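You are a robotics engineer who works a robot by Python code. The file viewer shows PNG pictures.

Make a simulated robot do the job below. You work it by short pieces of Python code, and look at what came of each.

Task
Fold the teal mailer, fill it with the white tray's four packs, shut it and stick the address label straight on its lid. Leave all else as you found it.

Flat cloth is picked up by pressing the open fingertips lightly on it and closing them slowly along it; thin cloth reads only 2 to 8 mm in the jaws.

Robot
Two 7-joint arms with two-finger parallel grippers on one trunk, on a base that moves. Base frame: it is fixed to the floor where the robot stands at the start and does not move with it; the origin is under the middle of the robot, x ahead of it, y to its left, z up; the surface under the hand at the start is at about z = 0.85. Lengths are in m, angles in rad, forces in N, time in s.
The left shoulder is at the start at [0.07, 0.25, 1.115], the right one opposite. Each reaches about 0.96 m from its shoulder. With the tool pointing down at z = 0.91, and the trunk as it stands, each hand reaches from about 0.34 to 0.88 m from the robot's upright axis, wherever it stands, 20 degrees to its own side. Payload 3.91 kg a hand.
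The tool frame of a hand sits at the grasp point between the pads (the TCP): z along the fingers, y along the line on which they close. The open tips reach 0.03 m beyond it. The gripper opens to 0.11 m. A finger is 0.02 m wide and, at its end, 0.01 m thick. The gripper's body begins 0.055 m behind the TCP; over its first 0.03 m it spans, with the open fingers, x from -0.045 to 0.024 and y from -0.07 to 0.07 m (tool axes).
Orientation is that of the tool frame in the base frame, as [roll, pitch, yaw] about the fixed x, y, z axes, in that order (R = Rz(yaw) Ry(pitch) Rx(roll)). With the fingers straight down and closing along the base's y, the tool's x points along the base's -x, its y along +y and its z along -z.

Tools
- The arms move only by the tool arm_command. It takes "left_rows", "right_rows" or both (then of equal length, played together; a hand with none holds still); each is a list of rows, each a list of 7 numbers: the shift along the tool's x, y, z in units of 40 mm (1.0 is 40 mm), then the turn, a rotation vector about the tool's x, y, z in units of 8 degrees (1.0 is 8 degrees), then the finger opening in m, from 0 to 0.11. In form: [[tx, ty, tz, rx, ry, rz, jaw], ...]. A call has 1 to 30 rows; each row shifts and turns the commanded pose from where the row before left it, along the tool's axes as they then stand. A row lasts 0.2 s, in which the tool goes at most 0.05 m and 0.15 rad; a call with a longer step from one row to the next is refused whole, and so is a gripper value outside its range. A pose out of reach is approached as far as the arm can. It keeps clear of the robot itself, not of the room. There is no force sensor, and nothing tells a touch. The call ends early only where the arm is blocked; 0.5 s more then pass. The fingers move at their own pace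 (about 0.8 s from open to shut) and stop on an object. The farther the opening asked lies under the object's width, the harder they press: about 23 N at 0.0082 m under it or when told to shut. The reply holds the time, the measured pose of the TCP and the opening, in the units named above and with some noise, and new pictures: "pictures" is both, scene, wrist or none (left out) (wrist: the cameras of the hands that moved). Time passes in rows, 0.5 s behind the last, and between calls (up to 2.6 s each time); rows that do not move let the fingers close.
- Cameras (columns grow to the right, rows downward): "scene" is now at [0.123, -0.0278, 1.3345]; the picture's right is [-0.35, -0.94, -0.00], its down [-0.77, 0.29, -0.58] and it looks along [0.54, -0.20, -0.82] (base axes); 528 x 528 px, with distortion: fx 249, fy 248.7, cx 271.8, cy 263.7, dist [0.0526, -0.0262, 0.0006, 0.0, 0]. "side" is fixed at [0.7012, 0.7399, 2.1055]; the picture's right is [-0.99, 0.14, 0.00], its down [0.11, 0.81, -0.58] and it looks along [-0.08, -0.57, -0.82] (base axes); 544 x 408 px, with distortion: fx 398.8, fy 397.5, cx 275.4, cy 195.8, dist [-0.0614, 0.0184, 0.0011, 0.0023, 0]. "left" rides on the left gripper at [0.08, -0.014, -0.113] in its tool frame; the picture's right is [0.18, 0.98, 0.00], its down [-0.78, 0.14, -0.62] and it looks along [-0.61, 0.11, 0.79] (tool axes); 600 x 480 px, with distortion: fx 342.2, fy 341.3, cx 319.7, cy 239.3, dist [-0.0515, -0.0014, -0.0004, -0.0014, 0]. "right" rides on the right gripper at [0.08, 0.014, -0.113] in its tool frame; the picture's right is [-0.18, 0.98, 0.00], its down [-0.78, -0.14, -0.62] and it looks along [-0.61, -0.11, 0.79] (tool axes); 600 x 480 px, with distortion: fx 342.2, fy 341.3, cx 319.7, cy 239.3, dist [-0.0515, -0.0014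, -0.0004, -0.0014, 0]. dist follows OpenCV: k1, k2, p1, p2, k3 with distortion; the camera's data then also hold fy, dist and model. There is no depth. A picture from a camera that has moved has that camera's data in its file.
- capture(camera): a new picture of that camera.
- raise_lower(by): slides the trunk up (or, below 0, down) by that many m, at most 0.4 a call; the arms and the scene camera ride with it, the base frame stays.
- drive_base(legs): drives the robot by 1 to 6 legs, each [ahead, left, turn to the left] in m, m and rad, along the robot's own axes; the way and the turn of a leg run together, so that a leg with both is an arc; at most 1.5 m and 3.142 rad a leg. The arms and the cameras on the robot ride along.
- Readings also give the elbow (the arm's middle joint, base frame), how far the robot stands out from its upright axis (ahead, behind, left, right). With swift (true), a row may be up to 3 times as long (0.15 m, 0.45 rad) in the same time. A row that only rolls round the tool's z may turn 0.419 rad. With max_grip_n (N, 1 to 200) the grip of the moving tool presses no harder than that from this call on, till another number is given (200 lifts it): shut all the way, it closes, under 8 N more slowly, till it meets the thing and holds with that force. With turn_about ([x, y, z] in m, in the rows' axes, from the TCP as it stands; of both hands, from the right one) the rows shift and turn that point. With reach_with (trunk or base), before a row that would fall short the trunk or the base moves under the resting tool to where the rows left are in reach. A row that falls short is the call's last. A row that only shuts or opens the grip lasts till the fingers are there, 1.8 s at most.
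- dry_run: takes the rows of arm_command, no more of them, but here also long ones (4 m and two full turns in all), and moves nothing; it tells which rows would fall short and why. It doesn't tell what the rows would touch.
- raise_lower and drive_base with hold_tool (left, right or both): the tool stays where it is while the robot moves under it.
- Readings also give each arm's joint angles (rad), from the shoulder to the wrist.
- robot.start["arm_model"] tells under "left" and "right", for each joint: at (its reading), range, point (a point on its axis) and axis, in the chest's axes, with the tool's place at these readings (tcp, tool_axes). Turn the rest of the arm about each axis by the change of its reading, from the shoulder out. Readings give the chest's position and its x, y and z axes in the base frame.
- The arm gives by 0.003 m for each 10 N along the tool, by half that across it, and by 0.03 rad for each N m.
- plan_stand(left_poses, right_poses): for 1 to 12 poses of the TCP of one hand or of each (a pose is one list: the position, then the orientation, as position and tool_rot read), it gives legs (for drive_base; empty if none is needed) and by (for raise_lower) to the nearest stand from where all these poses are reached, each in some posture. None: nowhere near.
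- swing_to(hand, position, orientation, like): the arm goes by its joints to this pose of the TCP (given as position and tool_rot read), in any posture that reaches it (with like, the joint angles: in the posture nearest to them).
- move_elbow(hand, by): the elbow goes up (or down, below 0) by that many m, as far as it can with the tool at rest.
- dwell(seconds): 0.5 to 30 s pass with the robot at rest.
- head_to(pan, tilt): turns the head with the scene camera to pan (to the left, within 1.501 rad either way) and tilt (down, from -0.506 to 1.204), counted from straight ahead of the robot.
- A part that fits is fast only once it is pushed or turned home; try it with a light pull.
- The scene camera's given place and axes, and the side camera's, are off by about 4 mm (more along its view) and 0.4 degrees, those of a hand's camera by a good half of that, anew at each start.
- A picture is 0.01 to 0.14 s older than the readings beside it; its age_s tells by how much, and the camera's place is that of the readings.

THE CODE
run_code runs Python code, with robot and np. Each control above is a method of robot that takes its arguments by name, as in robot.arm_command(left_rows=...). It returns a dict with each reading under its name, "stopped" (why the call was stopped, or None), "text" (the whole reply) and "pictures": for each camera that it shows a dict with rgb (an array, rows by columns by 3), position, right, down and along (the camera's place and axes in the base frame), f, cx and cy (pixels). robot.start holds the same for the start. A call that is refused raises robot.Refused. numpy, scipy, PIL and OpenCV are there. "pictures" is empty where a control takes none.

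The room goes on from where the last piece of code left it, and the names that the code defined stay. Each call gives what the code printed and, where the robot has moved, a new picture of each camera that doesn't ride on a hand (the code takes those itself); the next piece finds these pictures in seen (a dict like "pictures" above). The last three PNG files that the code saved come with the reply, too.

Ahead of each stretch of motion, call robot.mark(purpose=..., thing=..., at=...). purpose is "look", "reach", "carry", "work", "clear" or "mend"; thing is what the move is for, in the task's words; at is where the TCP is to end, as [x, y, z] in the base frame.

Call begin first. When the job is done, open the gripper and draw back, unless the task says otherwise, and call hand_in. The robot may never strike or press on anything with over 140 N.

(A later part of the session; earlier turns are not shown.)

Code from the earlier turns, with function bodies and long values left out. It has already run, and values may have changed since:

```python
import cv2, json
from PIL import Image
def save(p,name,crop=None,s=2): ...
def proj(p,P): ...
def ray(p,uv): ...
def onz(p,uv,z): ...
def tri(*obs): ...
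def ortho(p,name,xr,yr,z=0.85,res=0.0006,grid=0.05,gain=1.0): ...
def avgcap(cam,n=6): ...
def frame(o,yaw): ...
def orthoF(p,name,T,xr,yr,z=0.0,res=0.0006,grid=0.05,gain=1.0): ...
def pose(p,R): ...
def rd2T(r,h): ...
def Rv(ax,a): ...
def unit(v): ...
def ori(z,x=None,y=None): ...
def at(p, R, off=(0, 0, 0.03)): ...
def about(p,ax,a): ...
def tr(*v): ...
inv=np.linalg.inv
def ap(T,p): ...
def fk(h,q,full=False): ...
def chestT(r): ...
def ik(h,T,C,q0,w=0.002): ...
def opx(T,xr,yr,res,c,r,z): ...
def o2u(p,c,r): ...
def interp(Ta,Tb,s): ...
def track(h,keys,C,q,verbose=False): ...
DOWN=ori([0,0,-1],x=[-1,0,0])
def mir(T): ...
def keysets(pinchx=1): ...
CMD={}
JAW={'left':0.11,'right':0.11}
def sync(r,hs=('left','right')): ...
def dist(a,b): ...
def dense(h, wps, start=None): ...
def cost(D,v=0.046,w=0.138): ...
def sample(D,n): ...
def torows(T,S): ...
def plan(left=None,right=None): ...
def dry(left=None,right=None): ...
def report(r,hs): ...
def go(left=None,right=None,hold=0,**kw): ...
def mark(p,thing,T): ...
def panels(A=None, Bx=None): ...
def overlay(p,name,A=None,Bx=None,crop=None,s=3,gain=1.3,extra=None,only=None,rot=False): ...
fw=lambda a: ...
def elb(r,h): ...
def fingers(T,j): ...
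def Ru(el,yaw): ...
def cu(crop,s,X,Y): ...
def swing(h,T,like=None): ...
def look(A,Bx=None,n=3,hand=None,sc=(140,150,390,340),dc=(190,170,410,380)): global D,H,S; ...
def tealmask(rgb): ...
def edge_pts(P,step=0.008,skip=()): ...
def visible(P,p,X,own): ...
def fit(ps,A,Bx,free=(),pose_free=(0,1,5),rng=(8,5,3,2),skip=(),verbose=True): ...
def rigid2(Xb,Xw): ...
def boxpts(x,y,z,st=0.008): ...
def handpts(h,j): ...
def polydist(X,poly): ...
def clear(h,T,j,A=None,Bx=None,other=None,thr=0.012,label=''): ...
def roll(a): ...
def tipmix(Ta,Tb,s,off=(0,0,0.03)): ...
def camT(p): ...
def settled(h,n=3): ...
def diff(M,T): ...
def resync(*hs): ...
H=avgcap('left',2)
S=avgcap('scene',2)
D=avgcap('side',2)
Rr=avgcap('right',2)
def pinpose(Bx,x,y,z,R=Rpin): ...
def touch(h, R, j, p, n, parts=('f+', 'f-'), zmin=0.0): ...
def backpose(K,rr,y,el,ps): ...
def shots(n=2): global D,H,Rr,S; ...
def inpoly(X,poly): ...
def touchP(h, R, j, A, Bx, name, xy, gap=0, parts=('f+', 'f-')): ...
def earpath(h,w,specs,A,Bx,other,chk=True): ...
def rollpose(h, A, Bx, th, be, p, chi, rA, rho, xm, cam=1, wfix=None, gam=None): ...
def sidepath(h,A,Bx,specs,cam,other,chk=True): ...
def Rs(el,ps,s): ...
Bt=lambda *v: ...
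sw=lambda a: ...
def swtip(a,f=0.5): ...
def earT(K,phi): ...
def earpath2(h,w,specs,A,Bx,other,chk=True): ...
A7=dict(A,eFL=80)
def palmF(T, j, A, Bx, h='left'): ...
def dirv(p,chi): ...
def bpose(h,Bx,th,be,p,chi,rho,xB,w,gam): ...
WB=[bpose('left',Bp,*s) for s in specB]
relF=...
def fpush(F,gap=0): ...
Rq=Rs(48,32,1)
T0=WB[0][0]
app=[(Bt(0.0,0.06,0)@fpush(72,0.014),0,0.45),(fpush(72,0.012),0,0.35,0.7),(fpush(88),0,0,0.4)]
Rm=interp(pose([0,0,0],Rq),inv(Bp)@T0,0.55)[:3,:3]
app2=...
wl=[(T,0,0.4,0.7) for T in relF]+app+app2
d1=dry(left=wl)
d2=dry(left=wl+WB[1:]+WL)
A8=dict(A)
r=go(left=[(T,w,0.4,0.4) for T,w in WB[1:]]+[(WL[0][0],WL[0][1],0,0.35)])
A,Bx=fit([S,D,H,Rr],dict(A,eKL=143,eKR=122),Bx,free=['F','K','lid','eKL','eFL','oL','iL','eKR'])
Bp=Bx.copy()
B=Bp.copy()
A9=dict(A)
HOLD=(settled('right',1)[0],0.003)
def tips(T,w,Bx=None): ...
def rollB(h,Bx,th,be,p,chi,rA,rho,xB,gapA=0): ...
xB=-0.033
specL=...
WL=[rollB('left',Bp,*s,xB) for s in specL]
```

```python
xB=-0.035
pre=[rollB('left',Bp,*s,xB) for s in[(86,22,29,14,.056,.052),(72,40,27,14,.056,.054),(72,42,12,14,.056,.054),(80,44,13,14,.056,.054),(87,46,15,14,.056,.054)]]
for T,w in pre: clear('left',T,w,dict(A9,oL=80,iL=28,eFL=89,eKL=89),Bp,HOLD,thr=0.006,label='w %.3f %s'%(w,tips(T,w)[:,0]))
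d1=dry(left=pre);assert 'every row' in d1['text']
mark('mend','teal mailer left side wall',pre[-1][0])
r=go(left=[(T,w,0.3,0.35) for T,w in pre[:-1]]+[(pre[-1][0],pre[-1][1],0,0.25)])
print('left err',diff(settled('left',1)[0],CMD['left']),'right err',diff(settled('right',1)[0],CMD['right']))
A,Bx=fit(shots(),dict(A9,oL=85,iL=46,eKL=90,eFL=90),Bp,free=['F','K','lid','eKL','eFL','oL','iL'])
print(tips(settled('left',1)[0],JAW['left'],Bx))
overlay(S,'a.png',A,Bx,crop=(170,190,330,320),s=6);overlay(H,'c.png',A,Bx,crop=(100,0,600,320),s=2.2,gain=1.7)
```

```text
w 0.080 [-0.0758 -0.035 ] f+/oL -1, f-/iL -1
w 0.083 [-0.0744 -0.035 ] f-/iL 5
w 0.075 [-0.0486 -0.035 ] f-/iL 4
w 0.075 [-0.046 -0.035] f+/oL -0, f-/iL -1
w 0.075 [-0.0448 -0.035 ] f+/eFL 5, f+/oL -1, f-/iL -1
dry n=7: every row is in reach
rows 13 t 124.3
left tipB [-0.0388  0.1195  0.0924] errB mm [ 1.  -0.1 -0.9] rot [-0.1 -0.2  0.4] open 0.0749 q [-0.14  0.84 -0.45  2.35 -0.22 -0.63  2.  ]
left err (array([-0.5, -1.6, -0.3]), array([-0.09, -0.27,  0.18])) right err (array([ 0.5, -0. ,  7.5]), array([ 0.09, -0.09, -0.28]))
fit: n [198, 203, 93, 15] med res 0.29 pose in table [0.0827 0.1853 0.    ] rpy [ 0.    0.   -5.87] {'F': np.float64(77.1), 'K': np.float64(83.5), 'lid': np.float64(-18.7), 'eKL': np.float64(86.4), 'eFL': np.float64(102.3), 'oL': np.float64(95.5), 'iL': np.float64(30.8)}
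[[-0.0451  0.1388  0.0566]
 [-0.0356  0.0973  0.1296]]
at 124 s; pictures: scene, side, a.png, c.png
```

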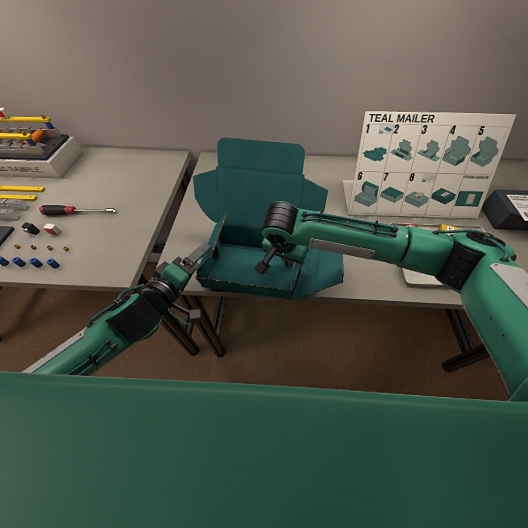

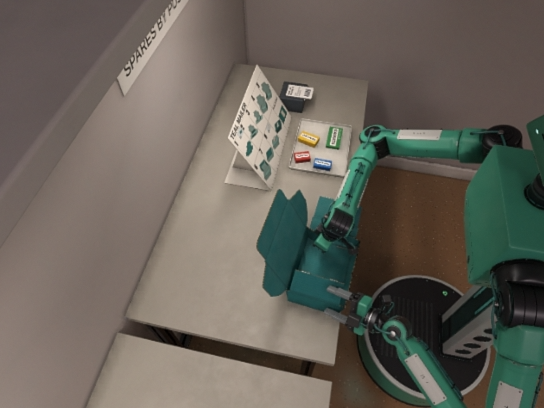

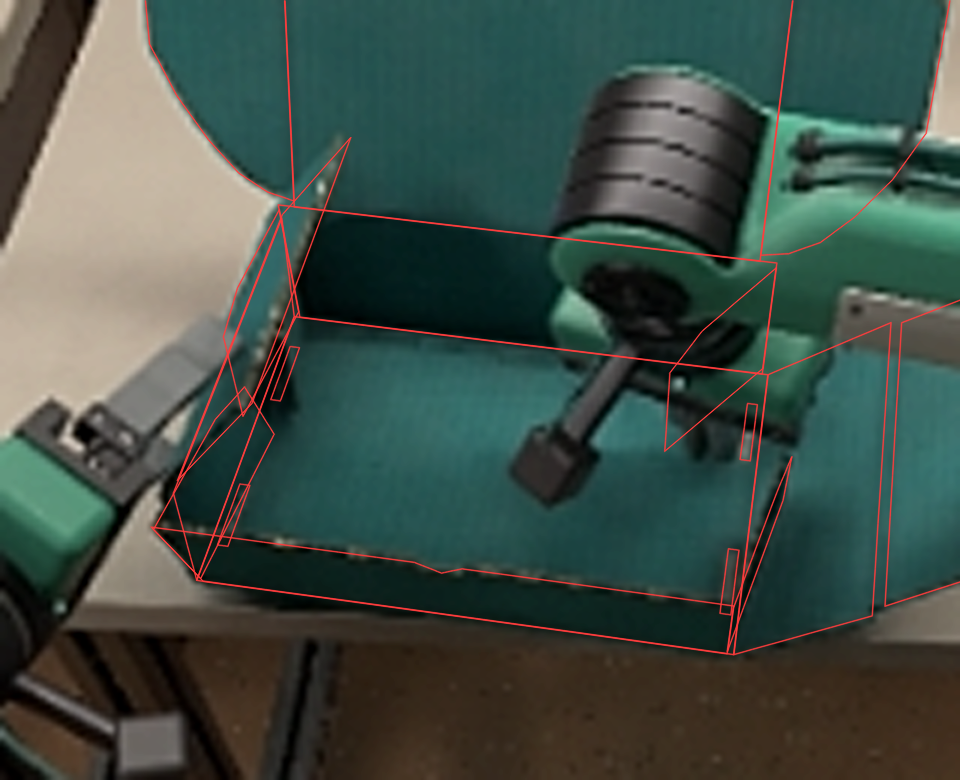

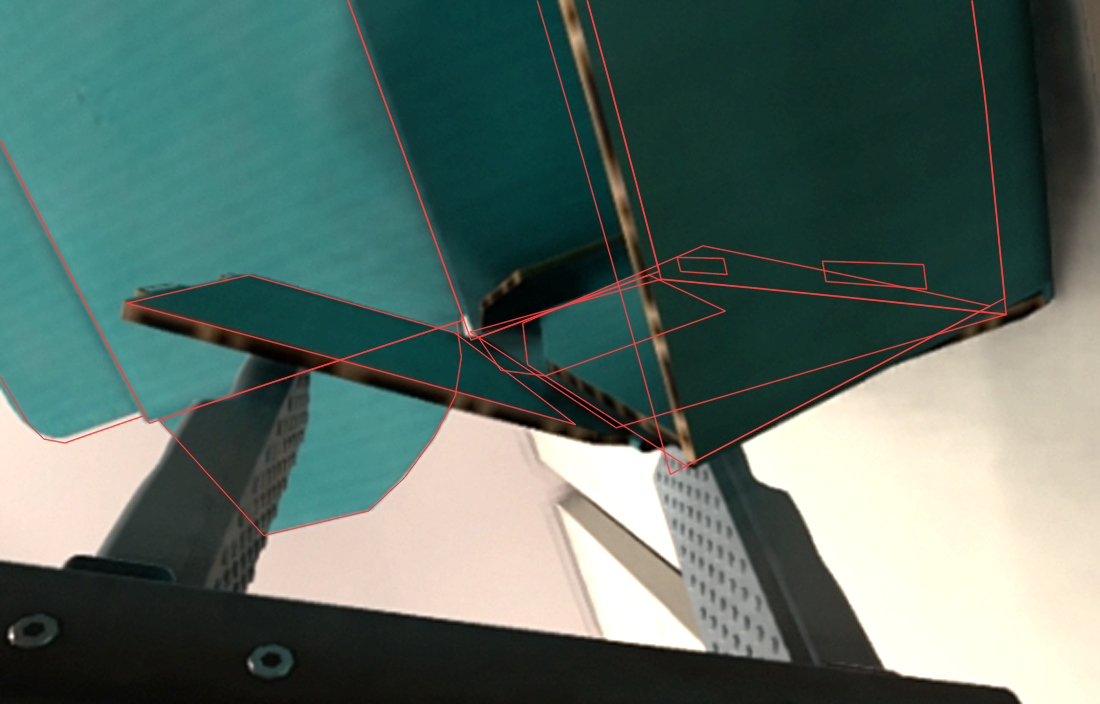

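```python
Bp=Bx.copy();B=Bp.copy();A9=dict(A)
def contact(h,T,w,th,be,Bx,which='B'):
    n='L' if h=='left' else 'R';P,TS=panels({'o'+n:th,'i'+n:be},Bx);k=('i' if which=='B' else 'o')+n
    f='f-' if (h=='left')==(which=='B') else 'f+'
    X=ap(T,handpts(h,w)[f]);X=X[inpoly(X,P[k])];L=ap(inv(TS[k]),X);m=L[:,2]>L[:,2].max()-0.0007
    c=L[m].mean(0);return np.array([c[0],abs(c[1])-(.2062 if which=='B' else .125),L[:,2].max()])
Mn=settled('left',1)[0]
for th,be in((92,36),(92,38),(95.5,30.8)): print(th,be,contact('left',Mn,JAW['left'],th,be,Bp),contact('left',Mn,JAW['left'],th,be,Bp,'A'))
for ph in(95,105,115): print(ph,[np.round((proj(H,panels(dict(A9,eKL=ph,eFL=ph),Bp)[0][k][[2,3]])-[100,0])*2.2).ravel() for k in('eKL','eFL')])
def rollC(h,Bx,th,be,p,chi,rA,rc,xB):
    rho=rc
    for i in range(3):
        T,w=rollB(h,Bx,th,be,p,chi,rA,rho,xB);rho+=rc-contact(h,T,w,th,be,Bx)[1]
    return T,w
print(contact('left',CMD['left'],JAW['left'],87,46,Bp))
```

```text
92 36 [-0.0392  0.0499  0.0005] [-0.0478  0.0549 -0.0034]
92 38 [-0.0392  0.0498 -0.0013] [-0.0478  0.0549 -0.0034]
95.5 30.8 [-0.0392  0.0474 -0.002 ] [-0.0478  0.0545 -0.0067]
95 [array([531., 336., 491., 344.]), array([532., 360., 535., 394.])]
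105 [array([515., 289., 480., 314.]), array([518., 308., 524., 352.])]
115 [array([499., 244., 470., 284.]), array([509., 253., 517., 310.])]
[-0.0389  0.0516 -0.0001]
at 124 s; pictures: none, as the robot has not moved
```

```python
xB=-0.035
WL=[rollC('left',Bp,*s,xB) for s in[(87,52,17,14,.056,.050),(86,63,21,14,.057,.050),(86,76,27,14,.058,.050)]]
mark('work','teal mailer left inner wall',WL[-1][0])
r=go(left=[(T,w,0.3,0.25) for T,w in WL[:-1]]+[(WL[-1][0],WL[-1][1],0,0.25)])
print('left err',diff(settled('left',1)[0],CMD['left']),'right err',diff(settled('right',1)[0],CMD['right']))
A,Bx=fit(shots(),dict(A9,oL=86,iL=76,eKL=90,eFL=90),Bp,free=['F','K','lid','oL','iL'])
print(tips(settled('left',1)[0],JAW['left'],Bx))
overlay(S,'a.png',A,Bx,crop=(170,190,330,320),s=6);overlay(H,'b.png',None,crop=(100,0,600,320),s=2.2,gain=1.9);overlay(Rr,'c.png',None,s=1.2,gain=1.7)
```

```text
rows 9 t 126.4
left tipB [-0.0409  0.1113  0.0832] errB mm [-0.2  0.1 -0.1] rot [-0.1 -0.2  0.2] open 0.0683 q [ 0.12  0.95 -0.68  2.39 -0.   -0.89  1.71]
left err (array([-1.8, -2.1, -0.1]), array([-0.15, -0.15,  0.2 ])) right err (array([0.5, 0. , 7.5]), array([ 0.11, -0.1 , -0.31]))
fit: n [185, 212, 69, 16] med res 0.30 pose in table [0.0826 0.1856 0.    ] rpy [ 0.    0.   -5.82] {'F': np.float64(77.2), 'K': np.float64(83.6), 'lid': np.float64(-18.9), 'oL': np.float64(95.0), 'iL': np.float64(61.5)}
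[[-0.0479  0.1379  0.0584]
 [-0.0365  0.0799  0.1078]]
at 126 s; pictures: scene, side, a.png, b.png, c.png
```

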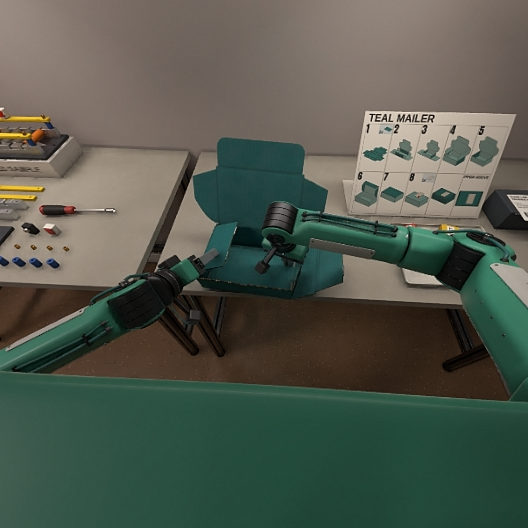

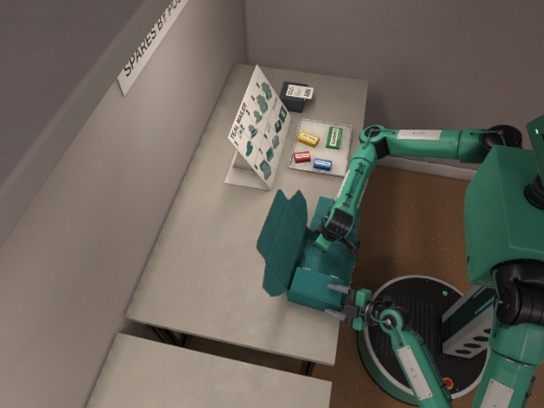

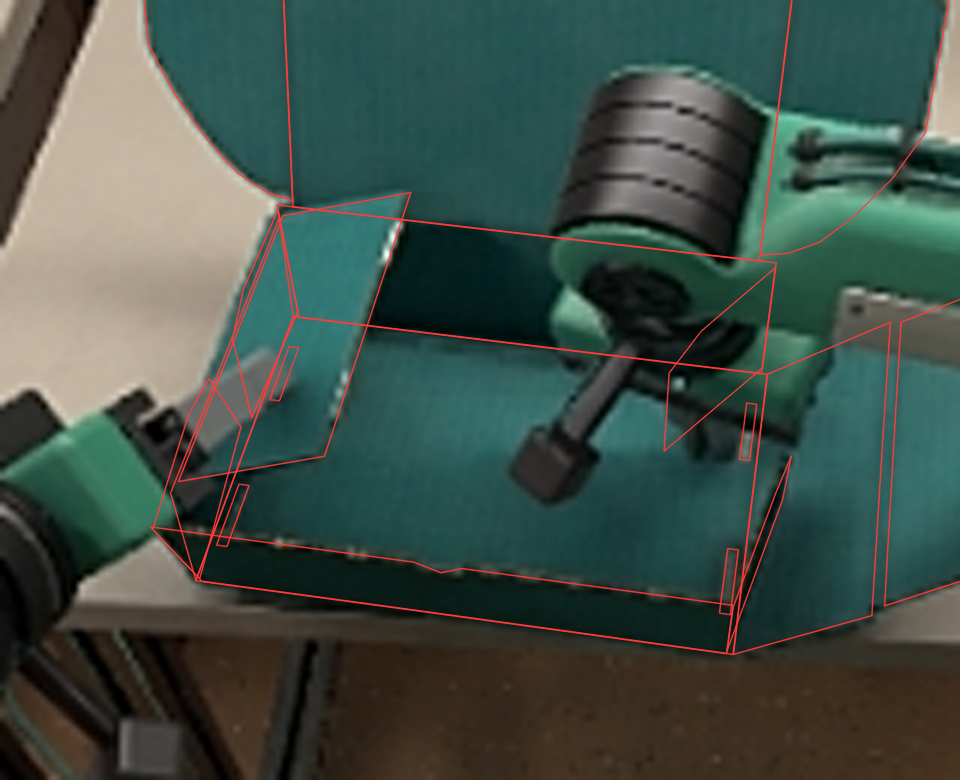

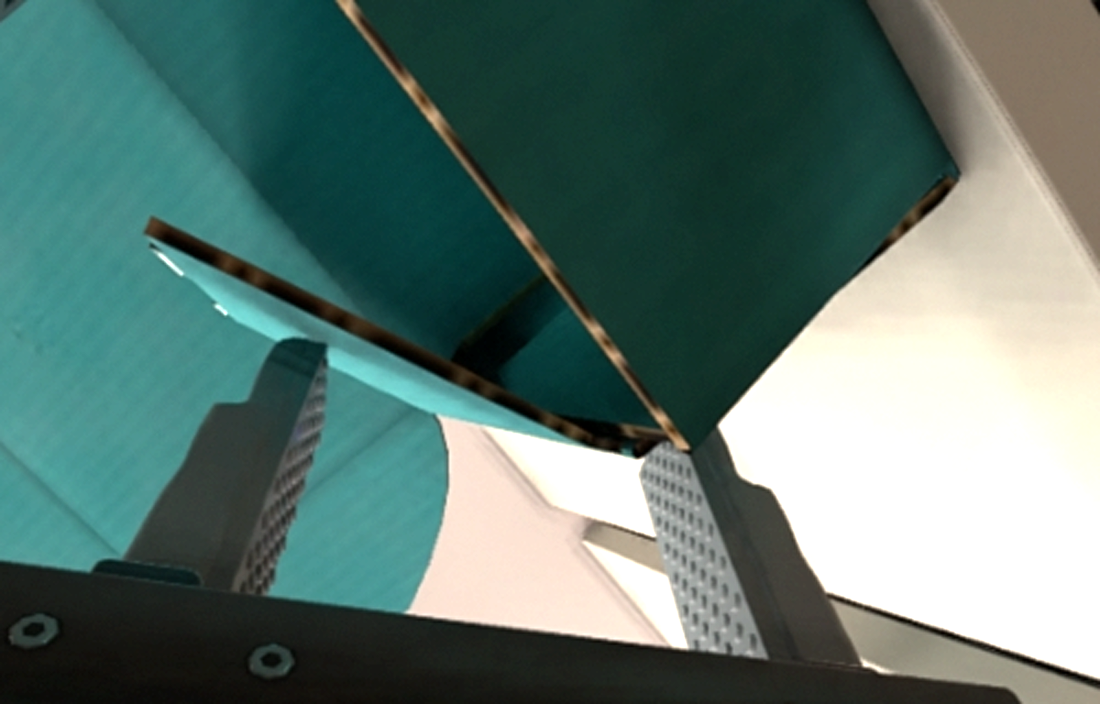

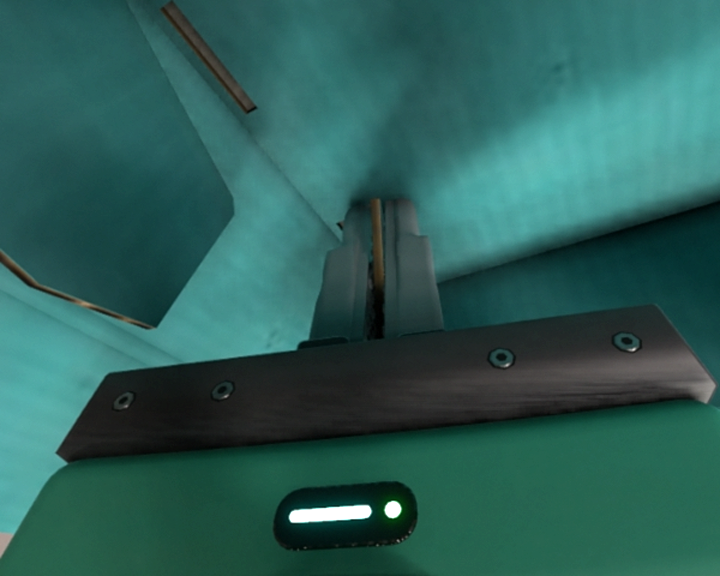

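```python
Bq=Bp@tr(0,0.005,0);xB=-0.036
WL=[rollC('left',Bq,*s,xB) for s in[(86,78,28,14,.058,.051),(86,88,35,14,.057,.051)]]
r=go(left=[(T,w,0.0,0.15) for T,w in WL])
print('left err',diff(settled('left',1)[0],CMD['left']),'right err',diff(settled('right',1)[0],CMD['right']))
A,Bx=fit(shots(),dict(A9,oL=88,iL=82,eKL=90,eFL=90),Bp,free=['F','K','lid','oL','iL'])
print(tips(settled('left',1)[0],JAW['left'],Bx))
overlay(S,'a.png',None,crop=(170,190,330,320),s=6,gain=1.8);overlay(H,'b.png',None,crop=(100,0,600,320),s=2.2,gain=2.4)
```

```text
rows 7 t 128.4
left tipB [-0.0426  0.1131  0.0775] errB mm [-0.4  0.1  0.2] rot [ 0.  -0.2 -0.1] open 0.0655 q [ 0.25  0.98 -0.74  2.4   0.19 -1.01  1.56]
left err (array([-1.1, -0.8, -0.4]), array([-0.12, -0.14, -0.15])) right err (array([0.5, 0. , 7.5]), array([ 0.12, -0.11, -0.33]))
fit: n [182, 213, 63, 16] med res 0.31 pose in table [0.0821 0.1856 0.    ] rpy [ 0.    0.   -5.82] {'F': np.float64(79.5), 'K': np.float64(83.2), 'lid': np.float64(-18.5), 'oL': np.float64(94.8), 'iL': np.float64(75.1)}
[[-0.0488  0.1433  0.0573]
 [-0.0365  0.0805  0.0966]]
at 128 s; pictures: scene, side, a.png, b.png
```

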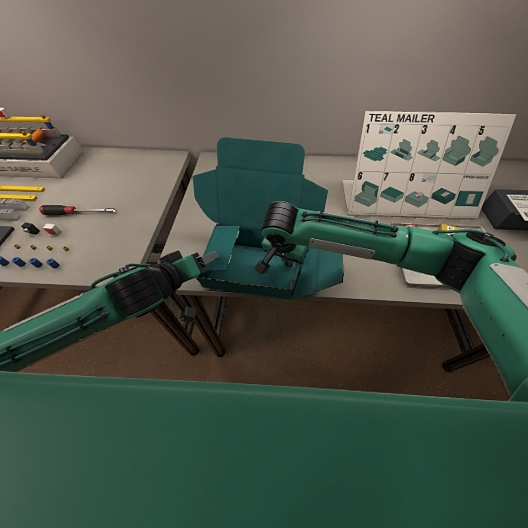

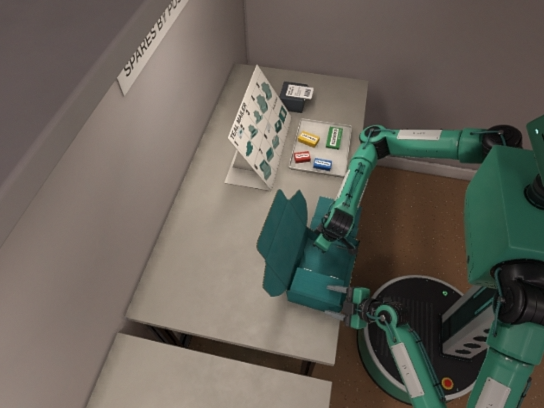

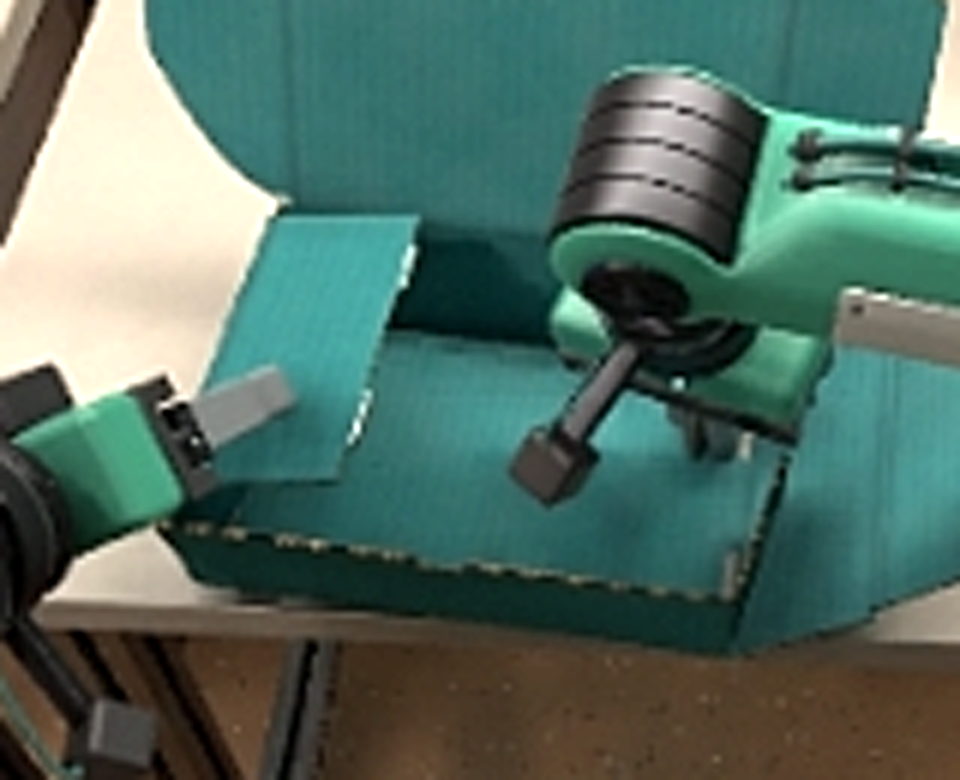

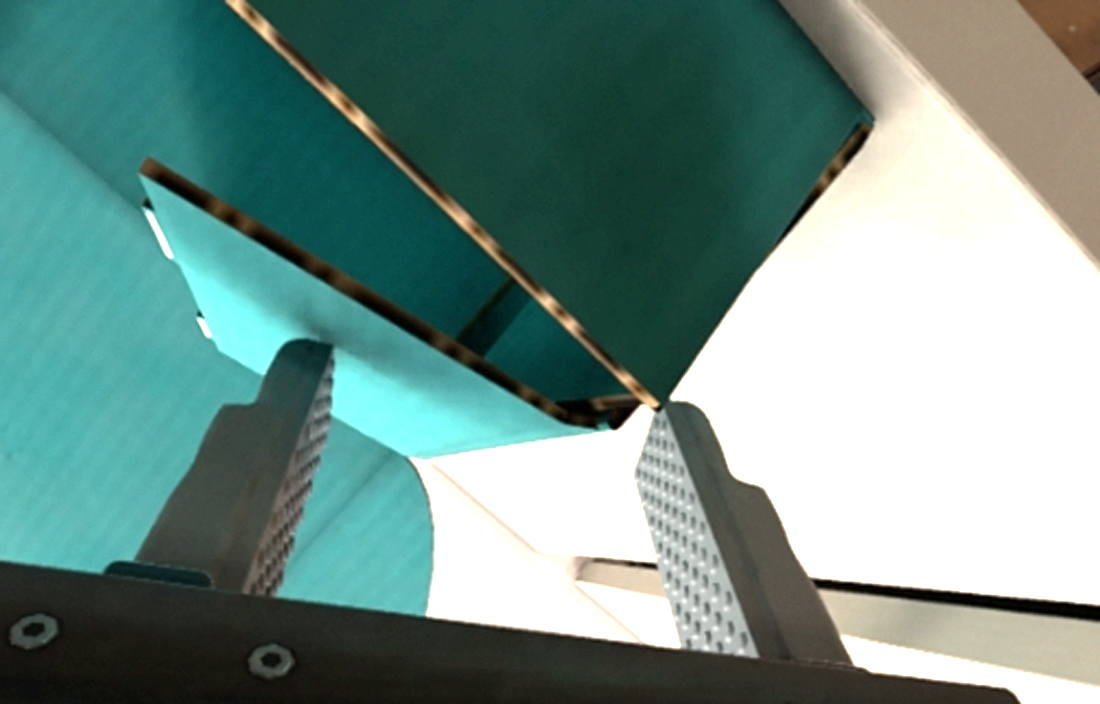

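```python
Bc=Bx@tr(-0.003,0.001,0)
ex=[]
im=overlay(H,None,None,crop=(260,60,460,220),s=5,gain=3.0)
for ph,col in((90,(255,0,0)),(100,(255,255,0)),(110,(255,0,255))):
    P=panels(dict(A,eKL=ph,eFL=ph,oL=91,iL=80),Bc)[0]
    for k in('eKL','eFL'):
        uv=(proj(H,P[k][[0,1,2,3,4]])-[260,60]+.5)*5-.5
        cv2.polylines(im,[np.round(uv[(1 if k=='eKL' else 2):]).astype(np.int32)],False,col,1,cv2.LINE_AA)
for k in('oL','iL'):
    uv=(proj(H,P[k])-[260,60]+.5)*5-.5;cv2.polylines(im,[np.round(uv).astype(np.int32)],True,(255,255,255),1,cv2.LINE_AA)
Image.fromarray(im).save('a.png')
```

```text
at 128 s; pictures: a.png
```

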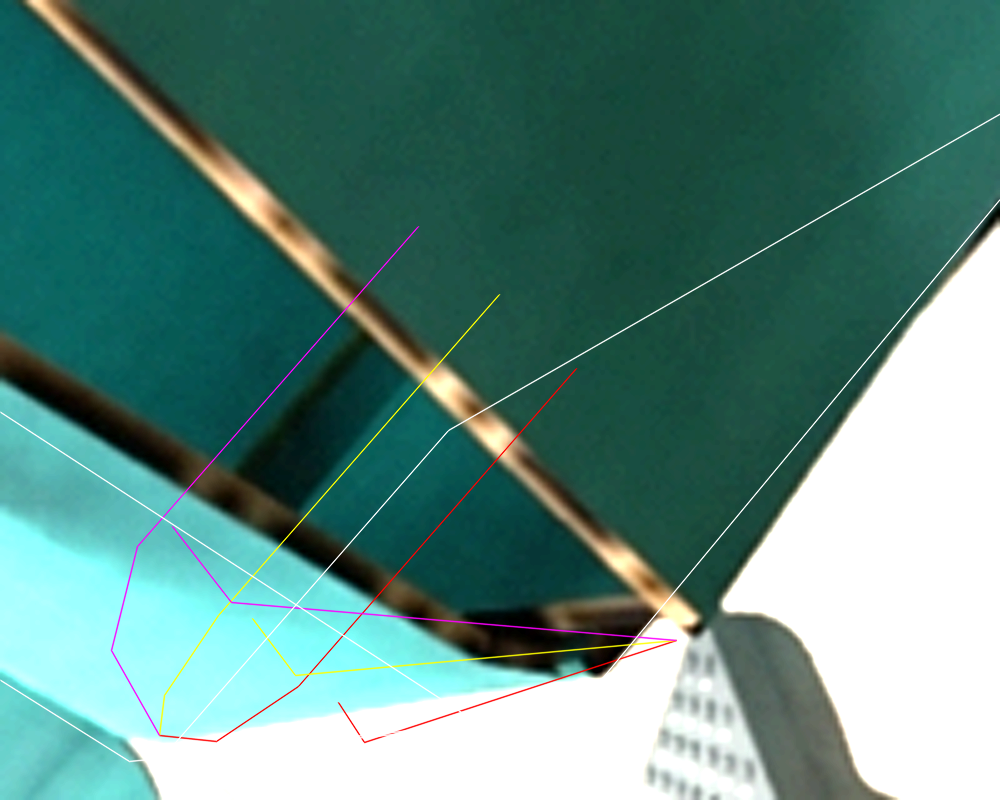

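```python
Bq=Bx@tr(-0.001,0.001,0);xB=-0.035;A10=dict(A)
print(contact('left',settled('left',1)[0],JAW['left'],91,80,Bq),contact('left',settled('left',1)[0],JAW['left'],91,80,Bq,'A'))
sp=[(90,92,40,14,.057,.046),(90,105,50,13,.054,.048),(90,118,59,11,.050,.049),(90,132,66,7,.044,.050)]
WL=[rollC('left',Bq,*s,xB) for s in sp]
for s,(T,w) in zip(sp,WL): clear('left',T,w,dict(A10,oL=s[0],iL=s[1],eFL=90,eKL=90,F=84),Bq,HOLD,thr=0.007,label='%s w %.3f %s'%(s[:2],w,tips(T,w,Bq)[:,0]))
r=go(left=[(T,w,0.3,0.2) for T,w in WL[:-1]]+[(WL[-1][0],WL[-1][1],0,0.15)]);print(JAW)
print('left err',diff(settled('left',1)[0],CMD['left']),'right err',diff(settled('right',1)[0],CMD['right']))
A,Bx=fit(shots(),dict(A10,oL=90,iL=128,eKL=90,eFL=90,F=83),Bp,free=['F','K','lid','oL','iL'])
print(tips(settled('left',1)[0],r['left_opening'],Bx))
overlay(S,'a.png',None,crop=(170,190,330,320),s=6,gain=1.8);overlay(H,'b.png',None,crop=(50,0,600,320),s=2,gain=2)
```

```text
[-0.0421  0.0415  0.0015] [-0.0528  0.0519 -0.0074]
(90, 92) w 0.059 [-0.0464 -0.035 ] f+/eFL 3, f+/oL 0, f-/iL 0
(90, 105) w 0.057 [-0.0462 -0.035 ] f+/eFL 3, f+/oL 0, f-/iL 0
(90, 118) w 0.052 [-0.044 -0.035] f+/eFL 3, f+/oL 0, f-/iL 0
(90, 132) w 0.046 [-0.041 -0.035] f+/eFL 3, f+/oL 0, f-/iL 0
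rows 18 t 132.5
left tipB [-0.0399  0.107   0.0494] errB mm [-0.1  0.7  1.1] rot [-0.3  0.1  0. ] open 0.0464 q [ 0.67  0.83 -0.94  2.24  0.73 -1.56  1.13]
{'left': np.float64(0.04582708473973728), 'right': np.float64(0.0)}
left err (array([-1.4, -0.6,  2.1]), array([-0.07,  0.25,  0.06])) right err (array([0.5, 0. , 7.5]), array([ 0.17, -0.13, -0.35]))
fit: n [180, 179, 15, 14] med res 0.28 pose in table [0.0826 0.1856 0.    ] rpy [ 0.    0.   -5.85] {'F': np.float64(80.6), 'K': np.float64(84.1), 'lid': np.float64(-19.6), 'oL': np.float64(86.4), 'iL': np.float64(130.3)}
[[-0.0441  0.1335  0.0475]
 [-0.038   0.0777  0.0533]]
at 133 s; pictures: scene, side, a.png, b.png
```

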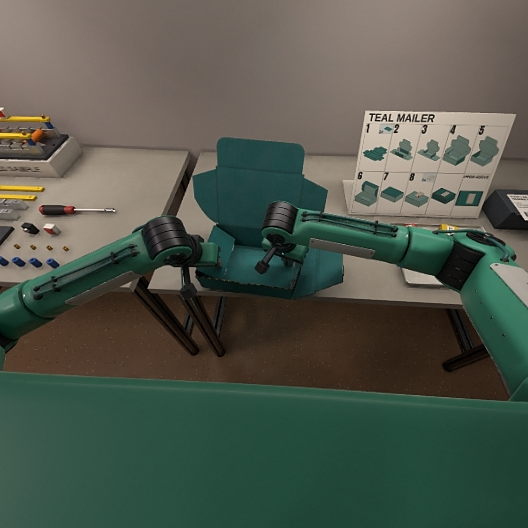

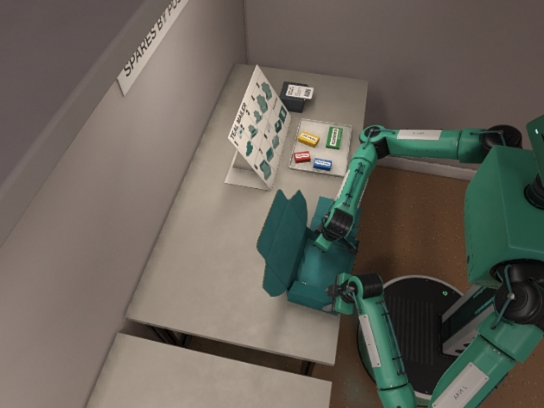

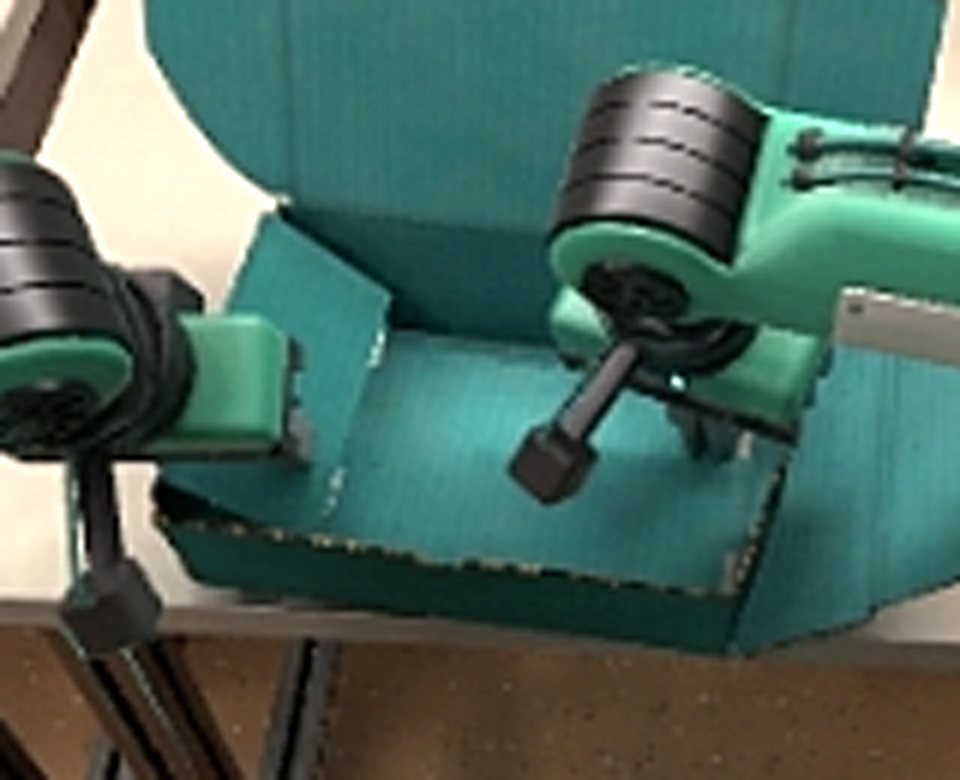

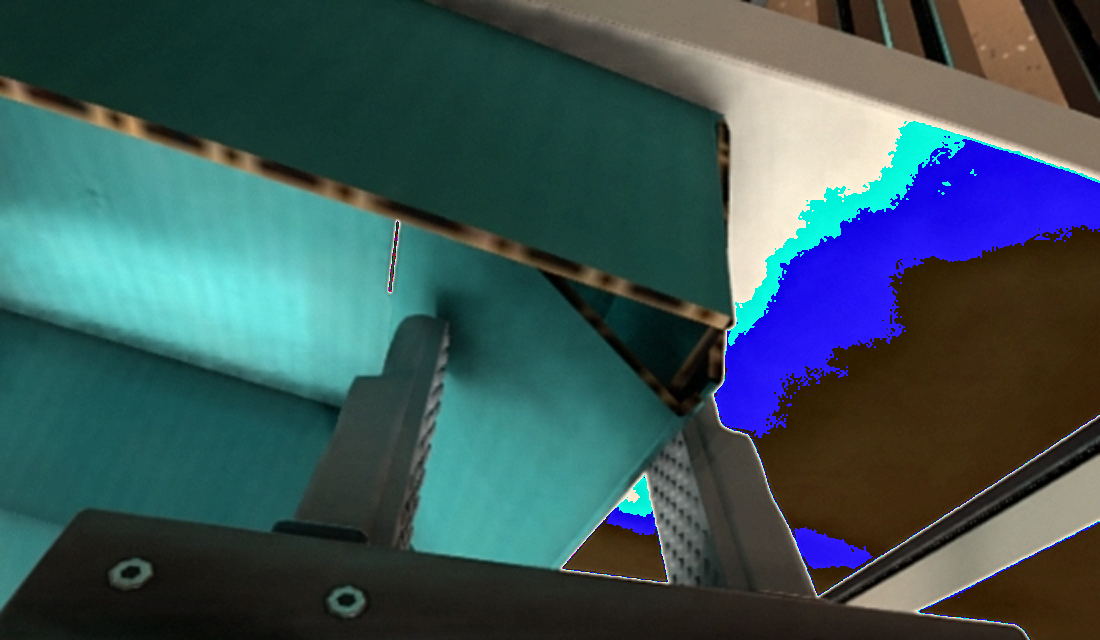

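```python
Bq=Bx@tr(-0.001,0.001,0);xB=-0.033
sp=[(90,146,72,3,.038,.052),(90,159,76,0,.031,.054)]
WL=[rollC('left',Bq,*s,xB) for s in sp]
SQ=Bq@at([-0.028,0.122,0.02],Rv([0,1,0],-12)@DOWN)
for s,(T,w) in zip(sp+[(90,180)],WL+[(SQ,0.009)]): clear('left',T,w,dict(A10,oL=s[0],iL=s[1],eFL=90,eKL=90,F=84),Bq,HOLD,thr=0.007,label='%s w %.3f %s'%(s[:2],w,tips(T,w,Bq)[:,0]))
r=go(left=[(T,w,0.3,0.2) for T,w in WL]+[(SQ,0.009,0,0.15),(SQ,0.0,0,0.3)],hold=2)
print('left err',diff(settled('left',1)[0],CMD['left']),'right err',diff(settled('right',1)[0],CMD['right']));print(r['text'][:200])
A,Bx=fit(shots(),dict(A10,oL=90,iL=178,eKL=90,eFL=90,F=84),Bp,free=['F','K','lid'])
overlay(S,'a.png',None,crop=(170,190,330,320),s=6,gain=1.8);overlay(H,'b.png',None,crop=(50,0,600,320),s=2,gain=2.0)
```

```text
(90, 146) w 0.039 [-0.0292 -0.033 ] f+/eFL 3, f+/oL 0, f+/iL 7, f-/iL -0
(90, 159) w 0.034 [-0.0224 -0.033 ] f+/eFL 3, f+/oL -0, f+/iL 6, f-/iL 0
(90, 180) w 0.009 [-0.028 -0.028] f+/eFL 3, f+/oL -0, f+/iL 6, f-/eFL 3, f-/oL 6, f-/iL -0
rows 21 t 137.4
left tipB [-0.0319  0.1226  0.0266] errB mm [-2.6 -0.6  6.7] rot [ 0.1  0.1 -0.1] open 0.0084 q [ 0.76  0.79 -0.99  2.08  0.9  -1.65  0.94]
left err (array([-3.8, -2.3,  6.2]), array([ 0.07,  0.17, -0.05])) right err (array([-0.2,  0.8,  7.4]), array([ 0.32, -0.77, -0.58]))
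time: 137.4
left_position: [0.4903, 0.3282, 0.906]
left_tool_rot: [3.14, 0.208, 2.685]
left_opening: 0.0084
left_joint angles: [0.757, 0.791, -0.993, 2.077, 0.895, -1.651, 0.939]
left_elbow: [0.3811, 
fit: n [169, 159, 7, 15] med res 0.30 pose in table [0.0833 0.186  0.    ] rpy [ 0.    0.   -6.06] {'F': np.float64(83.3), 'K': np.float64(85.3), 'lid': np.float64(-19.6)}
at 137 s; pictures: scene, side, a.png, b.png
```

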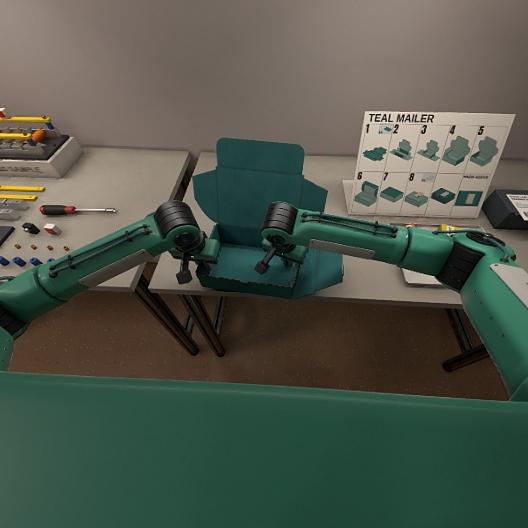

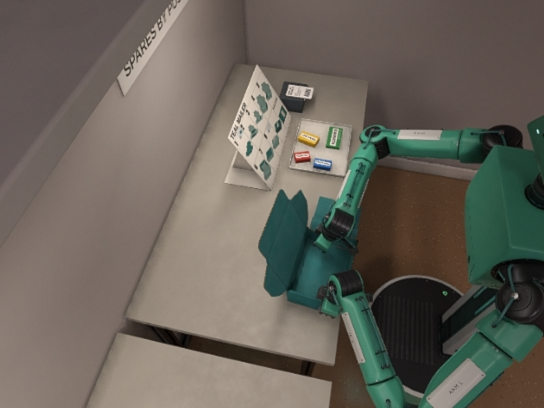

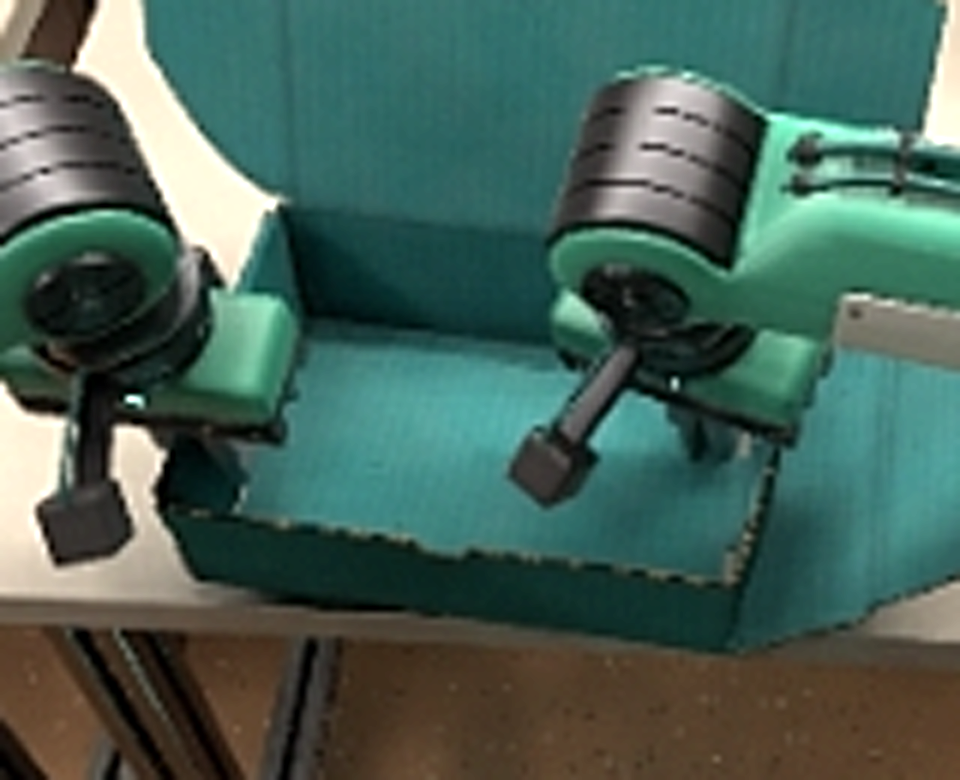

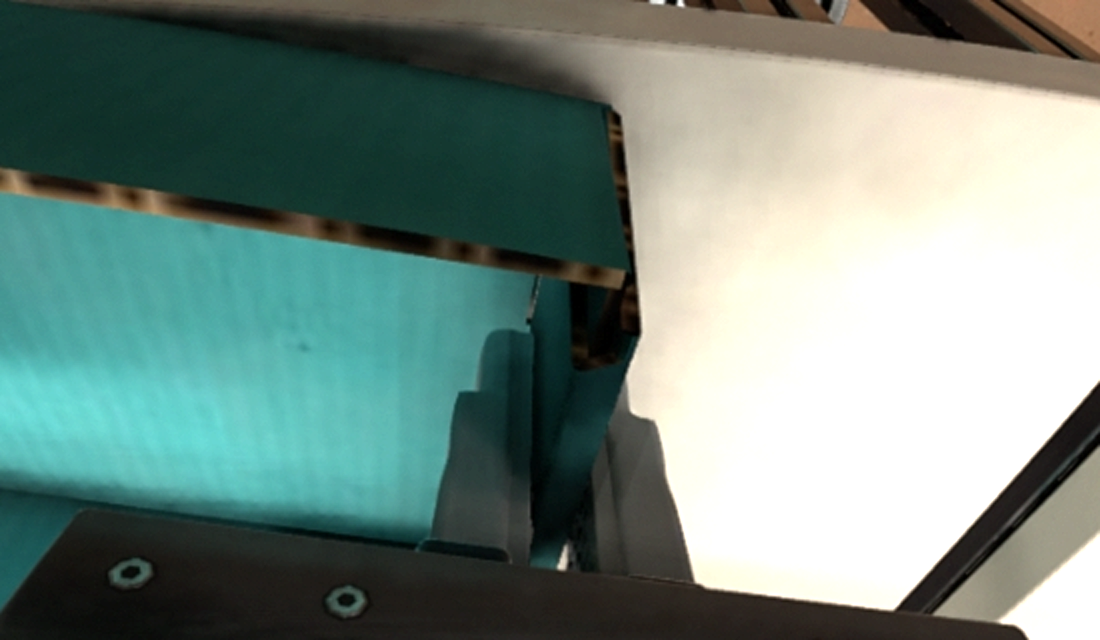

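```python
mark('clear','teal mailer left side wall',CMD['left'])
r=go(left=[(Bt(0,0,0.012)@CMD['left'],0.03,0,0.4)])
print('left err',diff(settled('left',1)[0],CMD['left']))
A,Bx=fit(shots(),dict(A,oL=90,iL=178),Bp,free=['F','K','lid'])
overlay(S,'a.png',None,crop=(170,190,330,320),s=6,gain=1.8);overlay(H,'b.png',None,crop=(220,30,440,300),s=4,gain=2.0)
```

```text
rows 2 t 138.2
left tipB [-0.0277  0.1212  0.0318] errB mm [ 1.6 -2.  -0.1] rot [-0.   0.2 -0.1] open 0.0307 q [ 0.77  0.79 -0.99  2.08  0.9  -1.66  0.94]
left err (array([ 0. , -0.8, -1.1]), array([ 0.06,  0.29, -0.01]))
fit: n [170, 155, 1, 19] med res 0.26 pose in table [0.0835 0.1858 0.    ] rpy [ 0.    0.   -5.99] {'F': np.float64(83.0), 'K': np.float64(85.6), 'lid': np.float64(-20.1)}
at 138 s; pictures: scene, side, a.png, b.png
```

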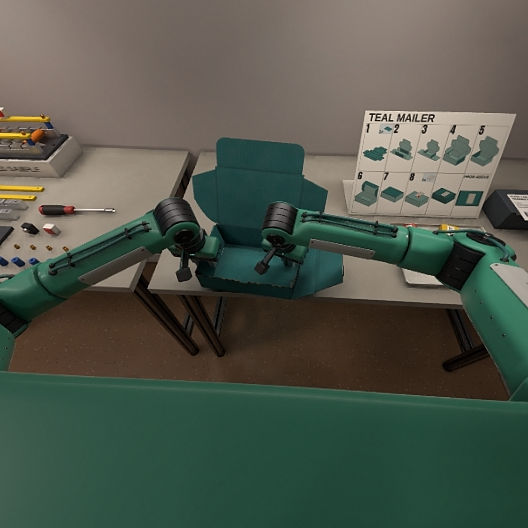

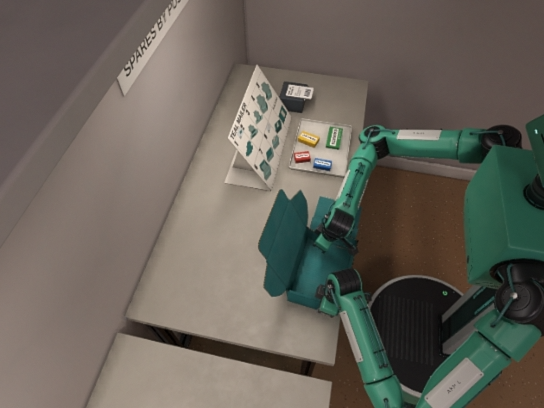

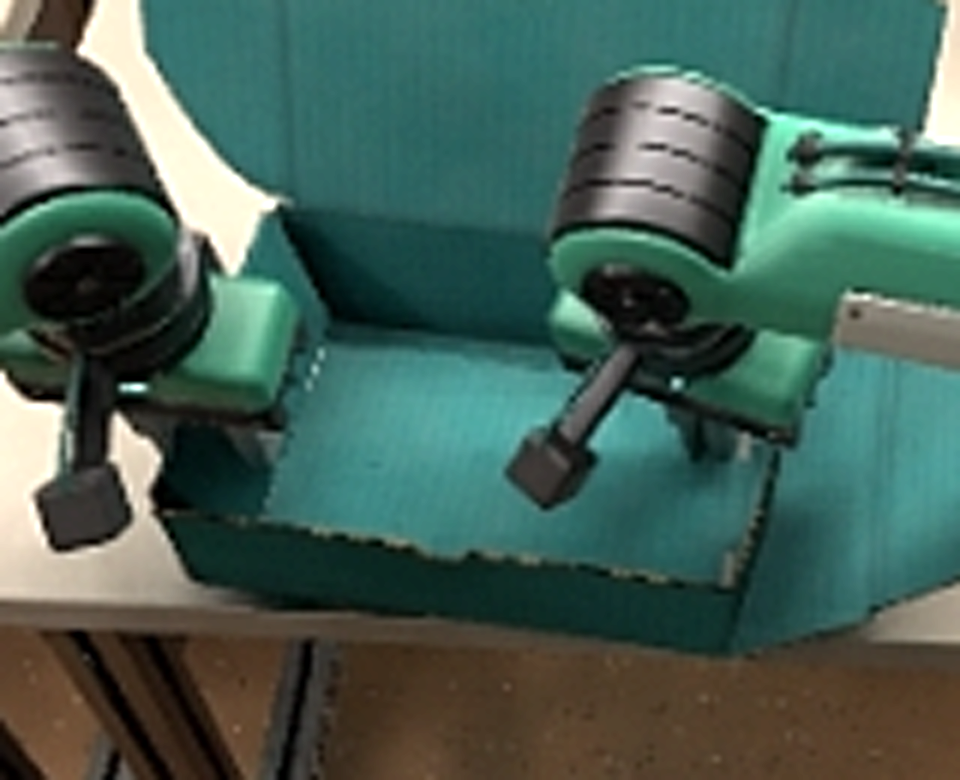

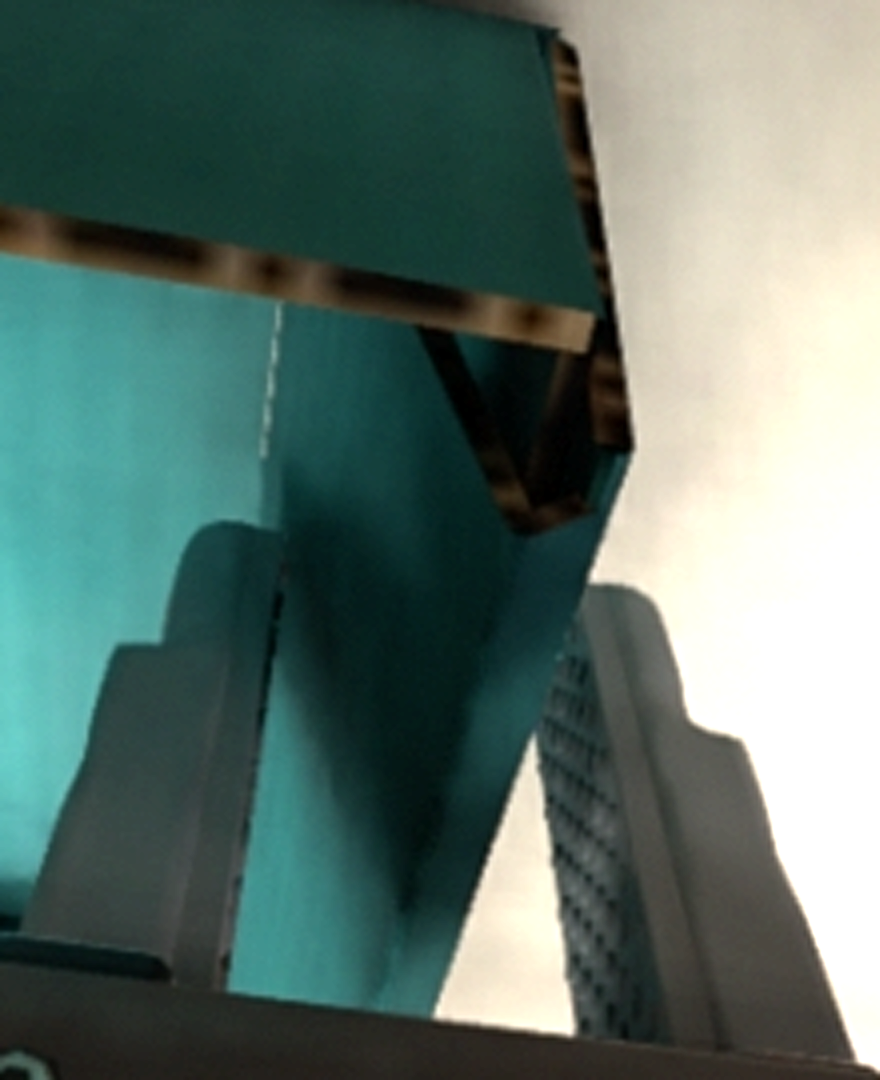

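```python
T1=CMD['left'].copy()
T2=Bt(0,-0.0005,-0.026)@T1
mark('work','teal mailer left wall: press tabs home',T2)
r=go(left=[(Bt(0,-0.0005,0.002)@T1,0.0,0,0.4)],hold=3)
print('left err',diff(settled('left',1)[0],CMD['left']))
r=go(left=[(T2,0.0,0,0.13)])
print('left err',diff(settled('left',1)[0],CMD['left']),'right err',diff(settled('right',1)[0],CMD['right']))
A,Bx=fit(shots(),dict(A,oL=90,iL=178),Bp,free=['F','K','lid'])
overlay(H,'b.png',None,crop=(220,30,440,300),s=4,gain=2.0)
```

```text
rows 5 t 139.2
left tipB [-0.0284  0.1231  0.0317] errB mm [ 0.9  0.4 -2.2] rot [0.1 0.2 0. ] open 0.0085 q [ 0.77  0.79 -0.99  2.08  0.9  -1.66  0.94]
left err (array([ 0.2, -1. , -2.9]), array([0.12, 0.29, 0.12]))
rows 6 t 140.7
left tipB [-0.0285  0.1235  0.0185] errB mm [ 0.4  0.8 12.5] rot [ 0.  -0.7  0. ] open 0.009 q [ 0.74  0.79 -1.    2.07  0.87 -1.63  0.94]
left err (array([-0. , -0.1, 12.6]), array([ 0.17, -0.78,  0.21])) right err (array([0.5, 0.6, 8.4]), array([ 0.3 , -0.81, -0.42]))
fit: n [172, 160, 4, 18] med res 0.30 pose in table [0.0828 0.1864 0.    ] rpy [ 0.    0.   -5.84] {'F': np.float64(83.4), 'K': np.float64(85.5), 'lid': np.float64(-19.7)}
at 141 s; pictures: scene, side, b.png
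```

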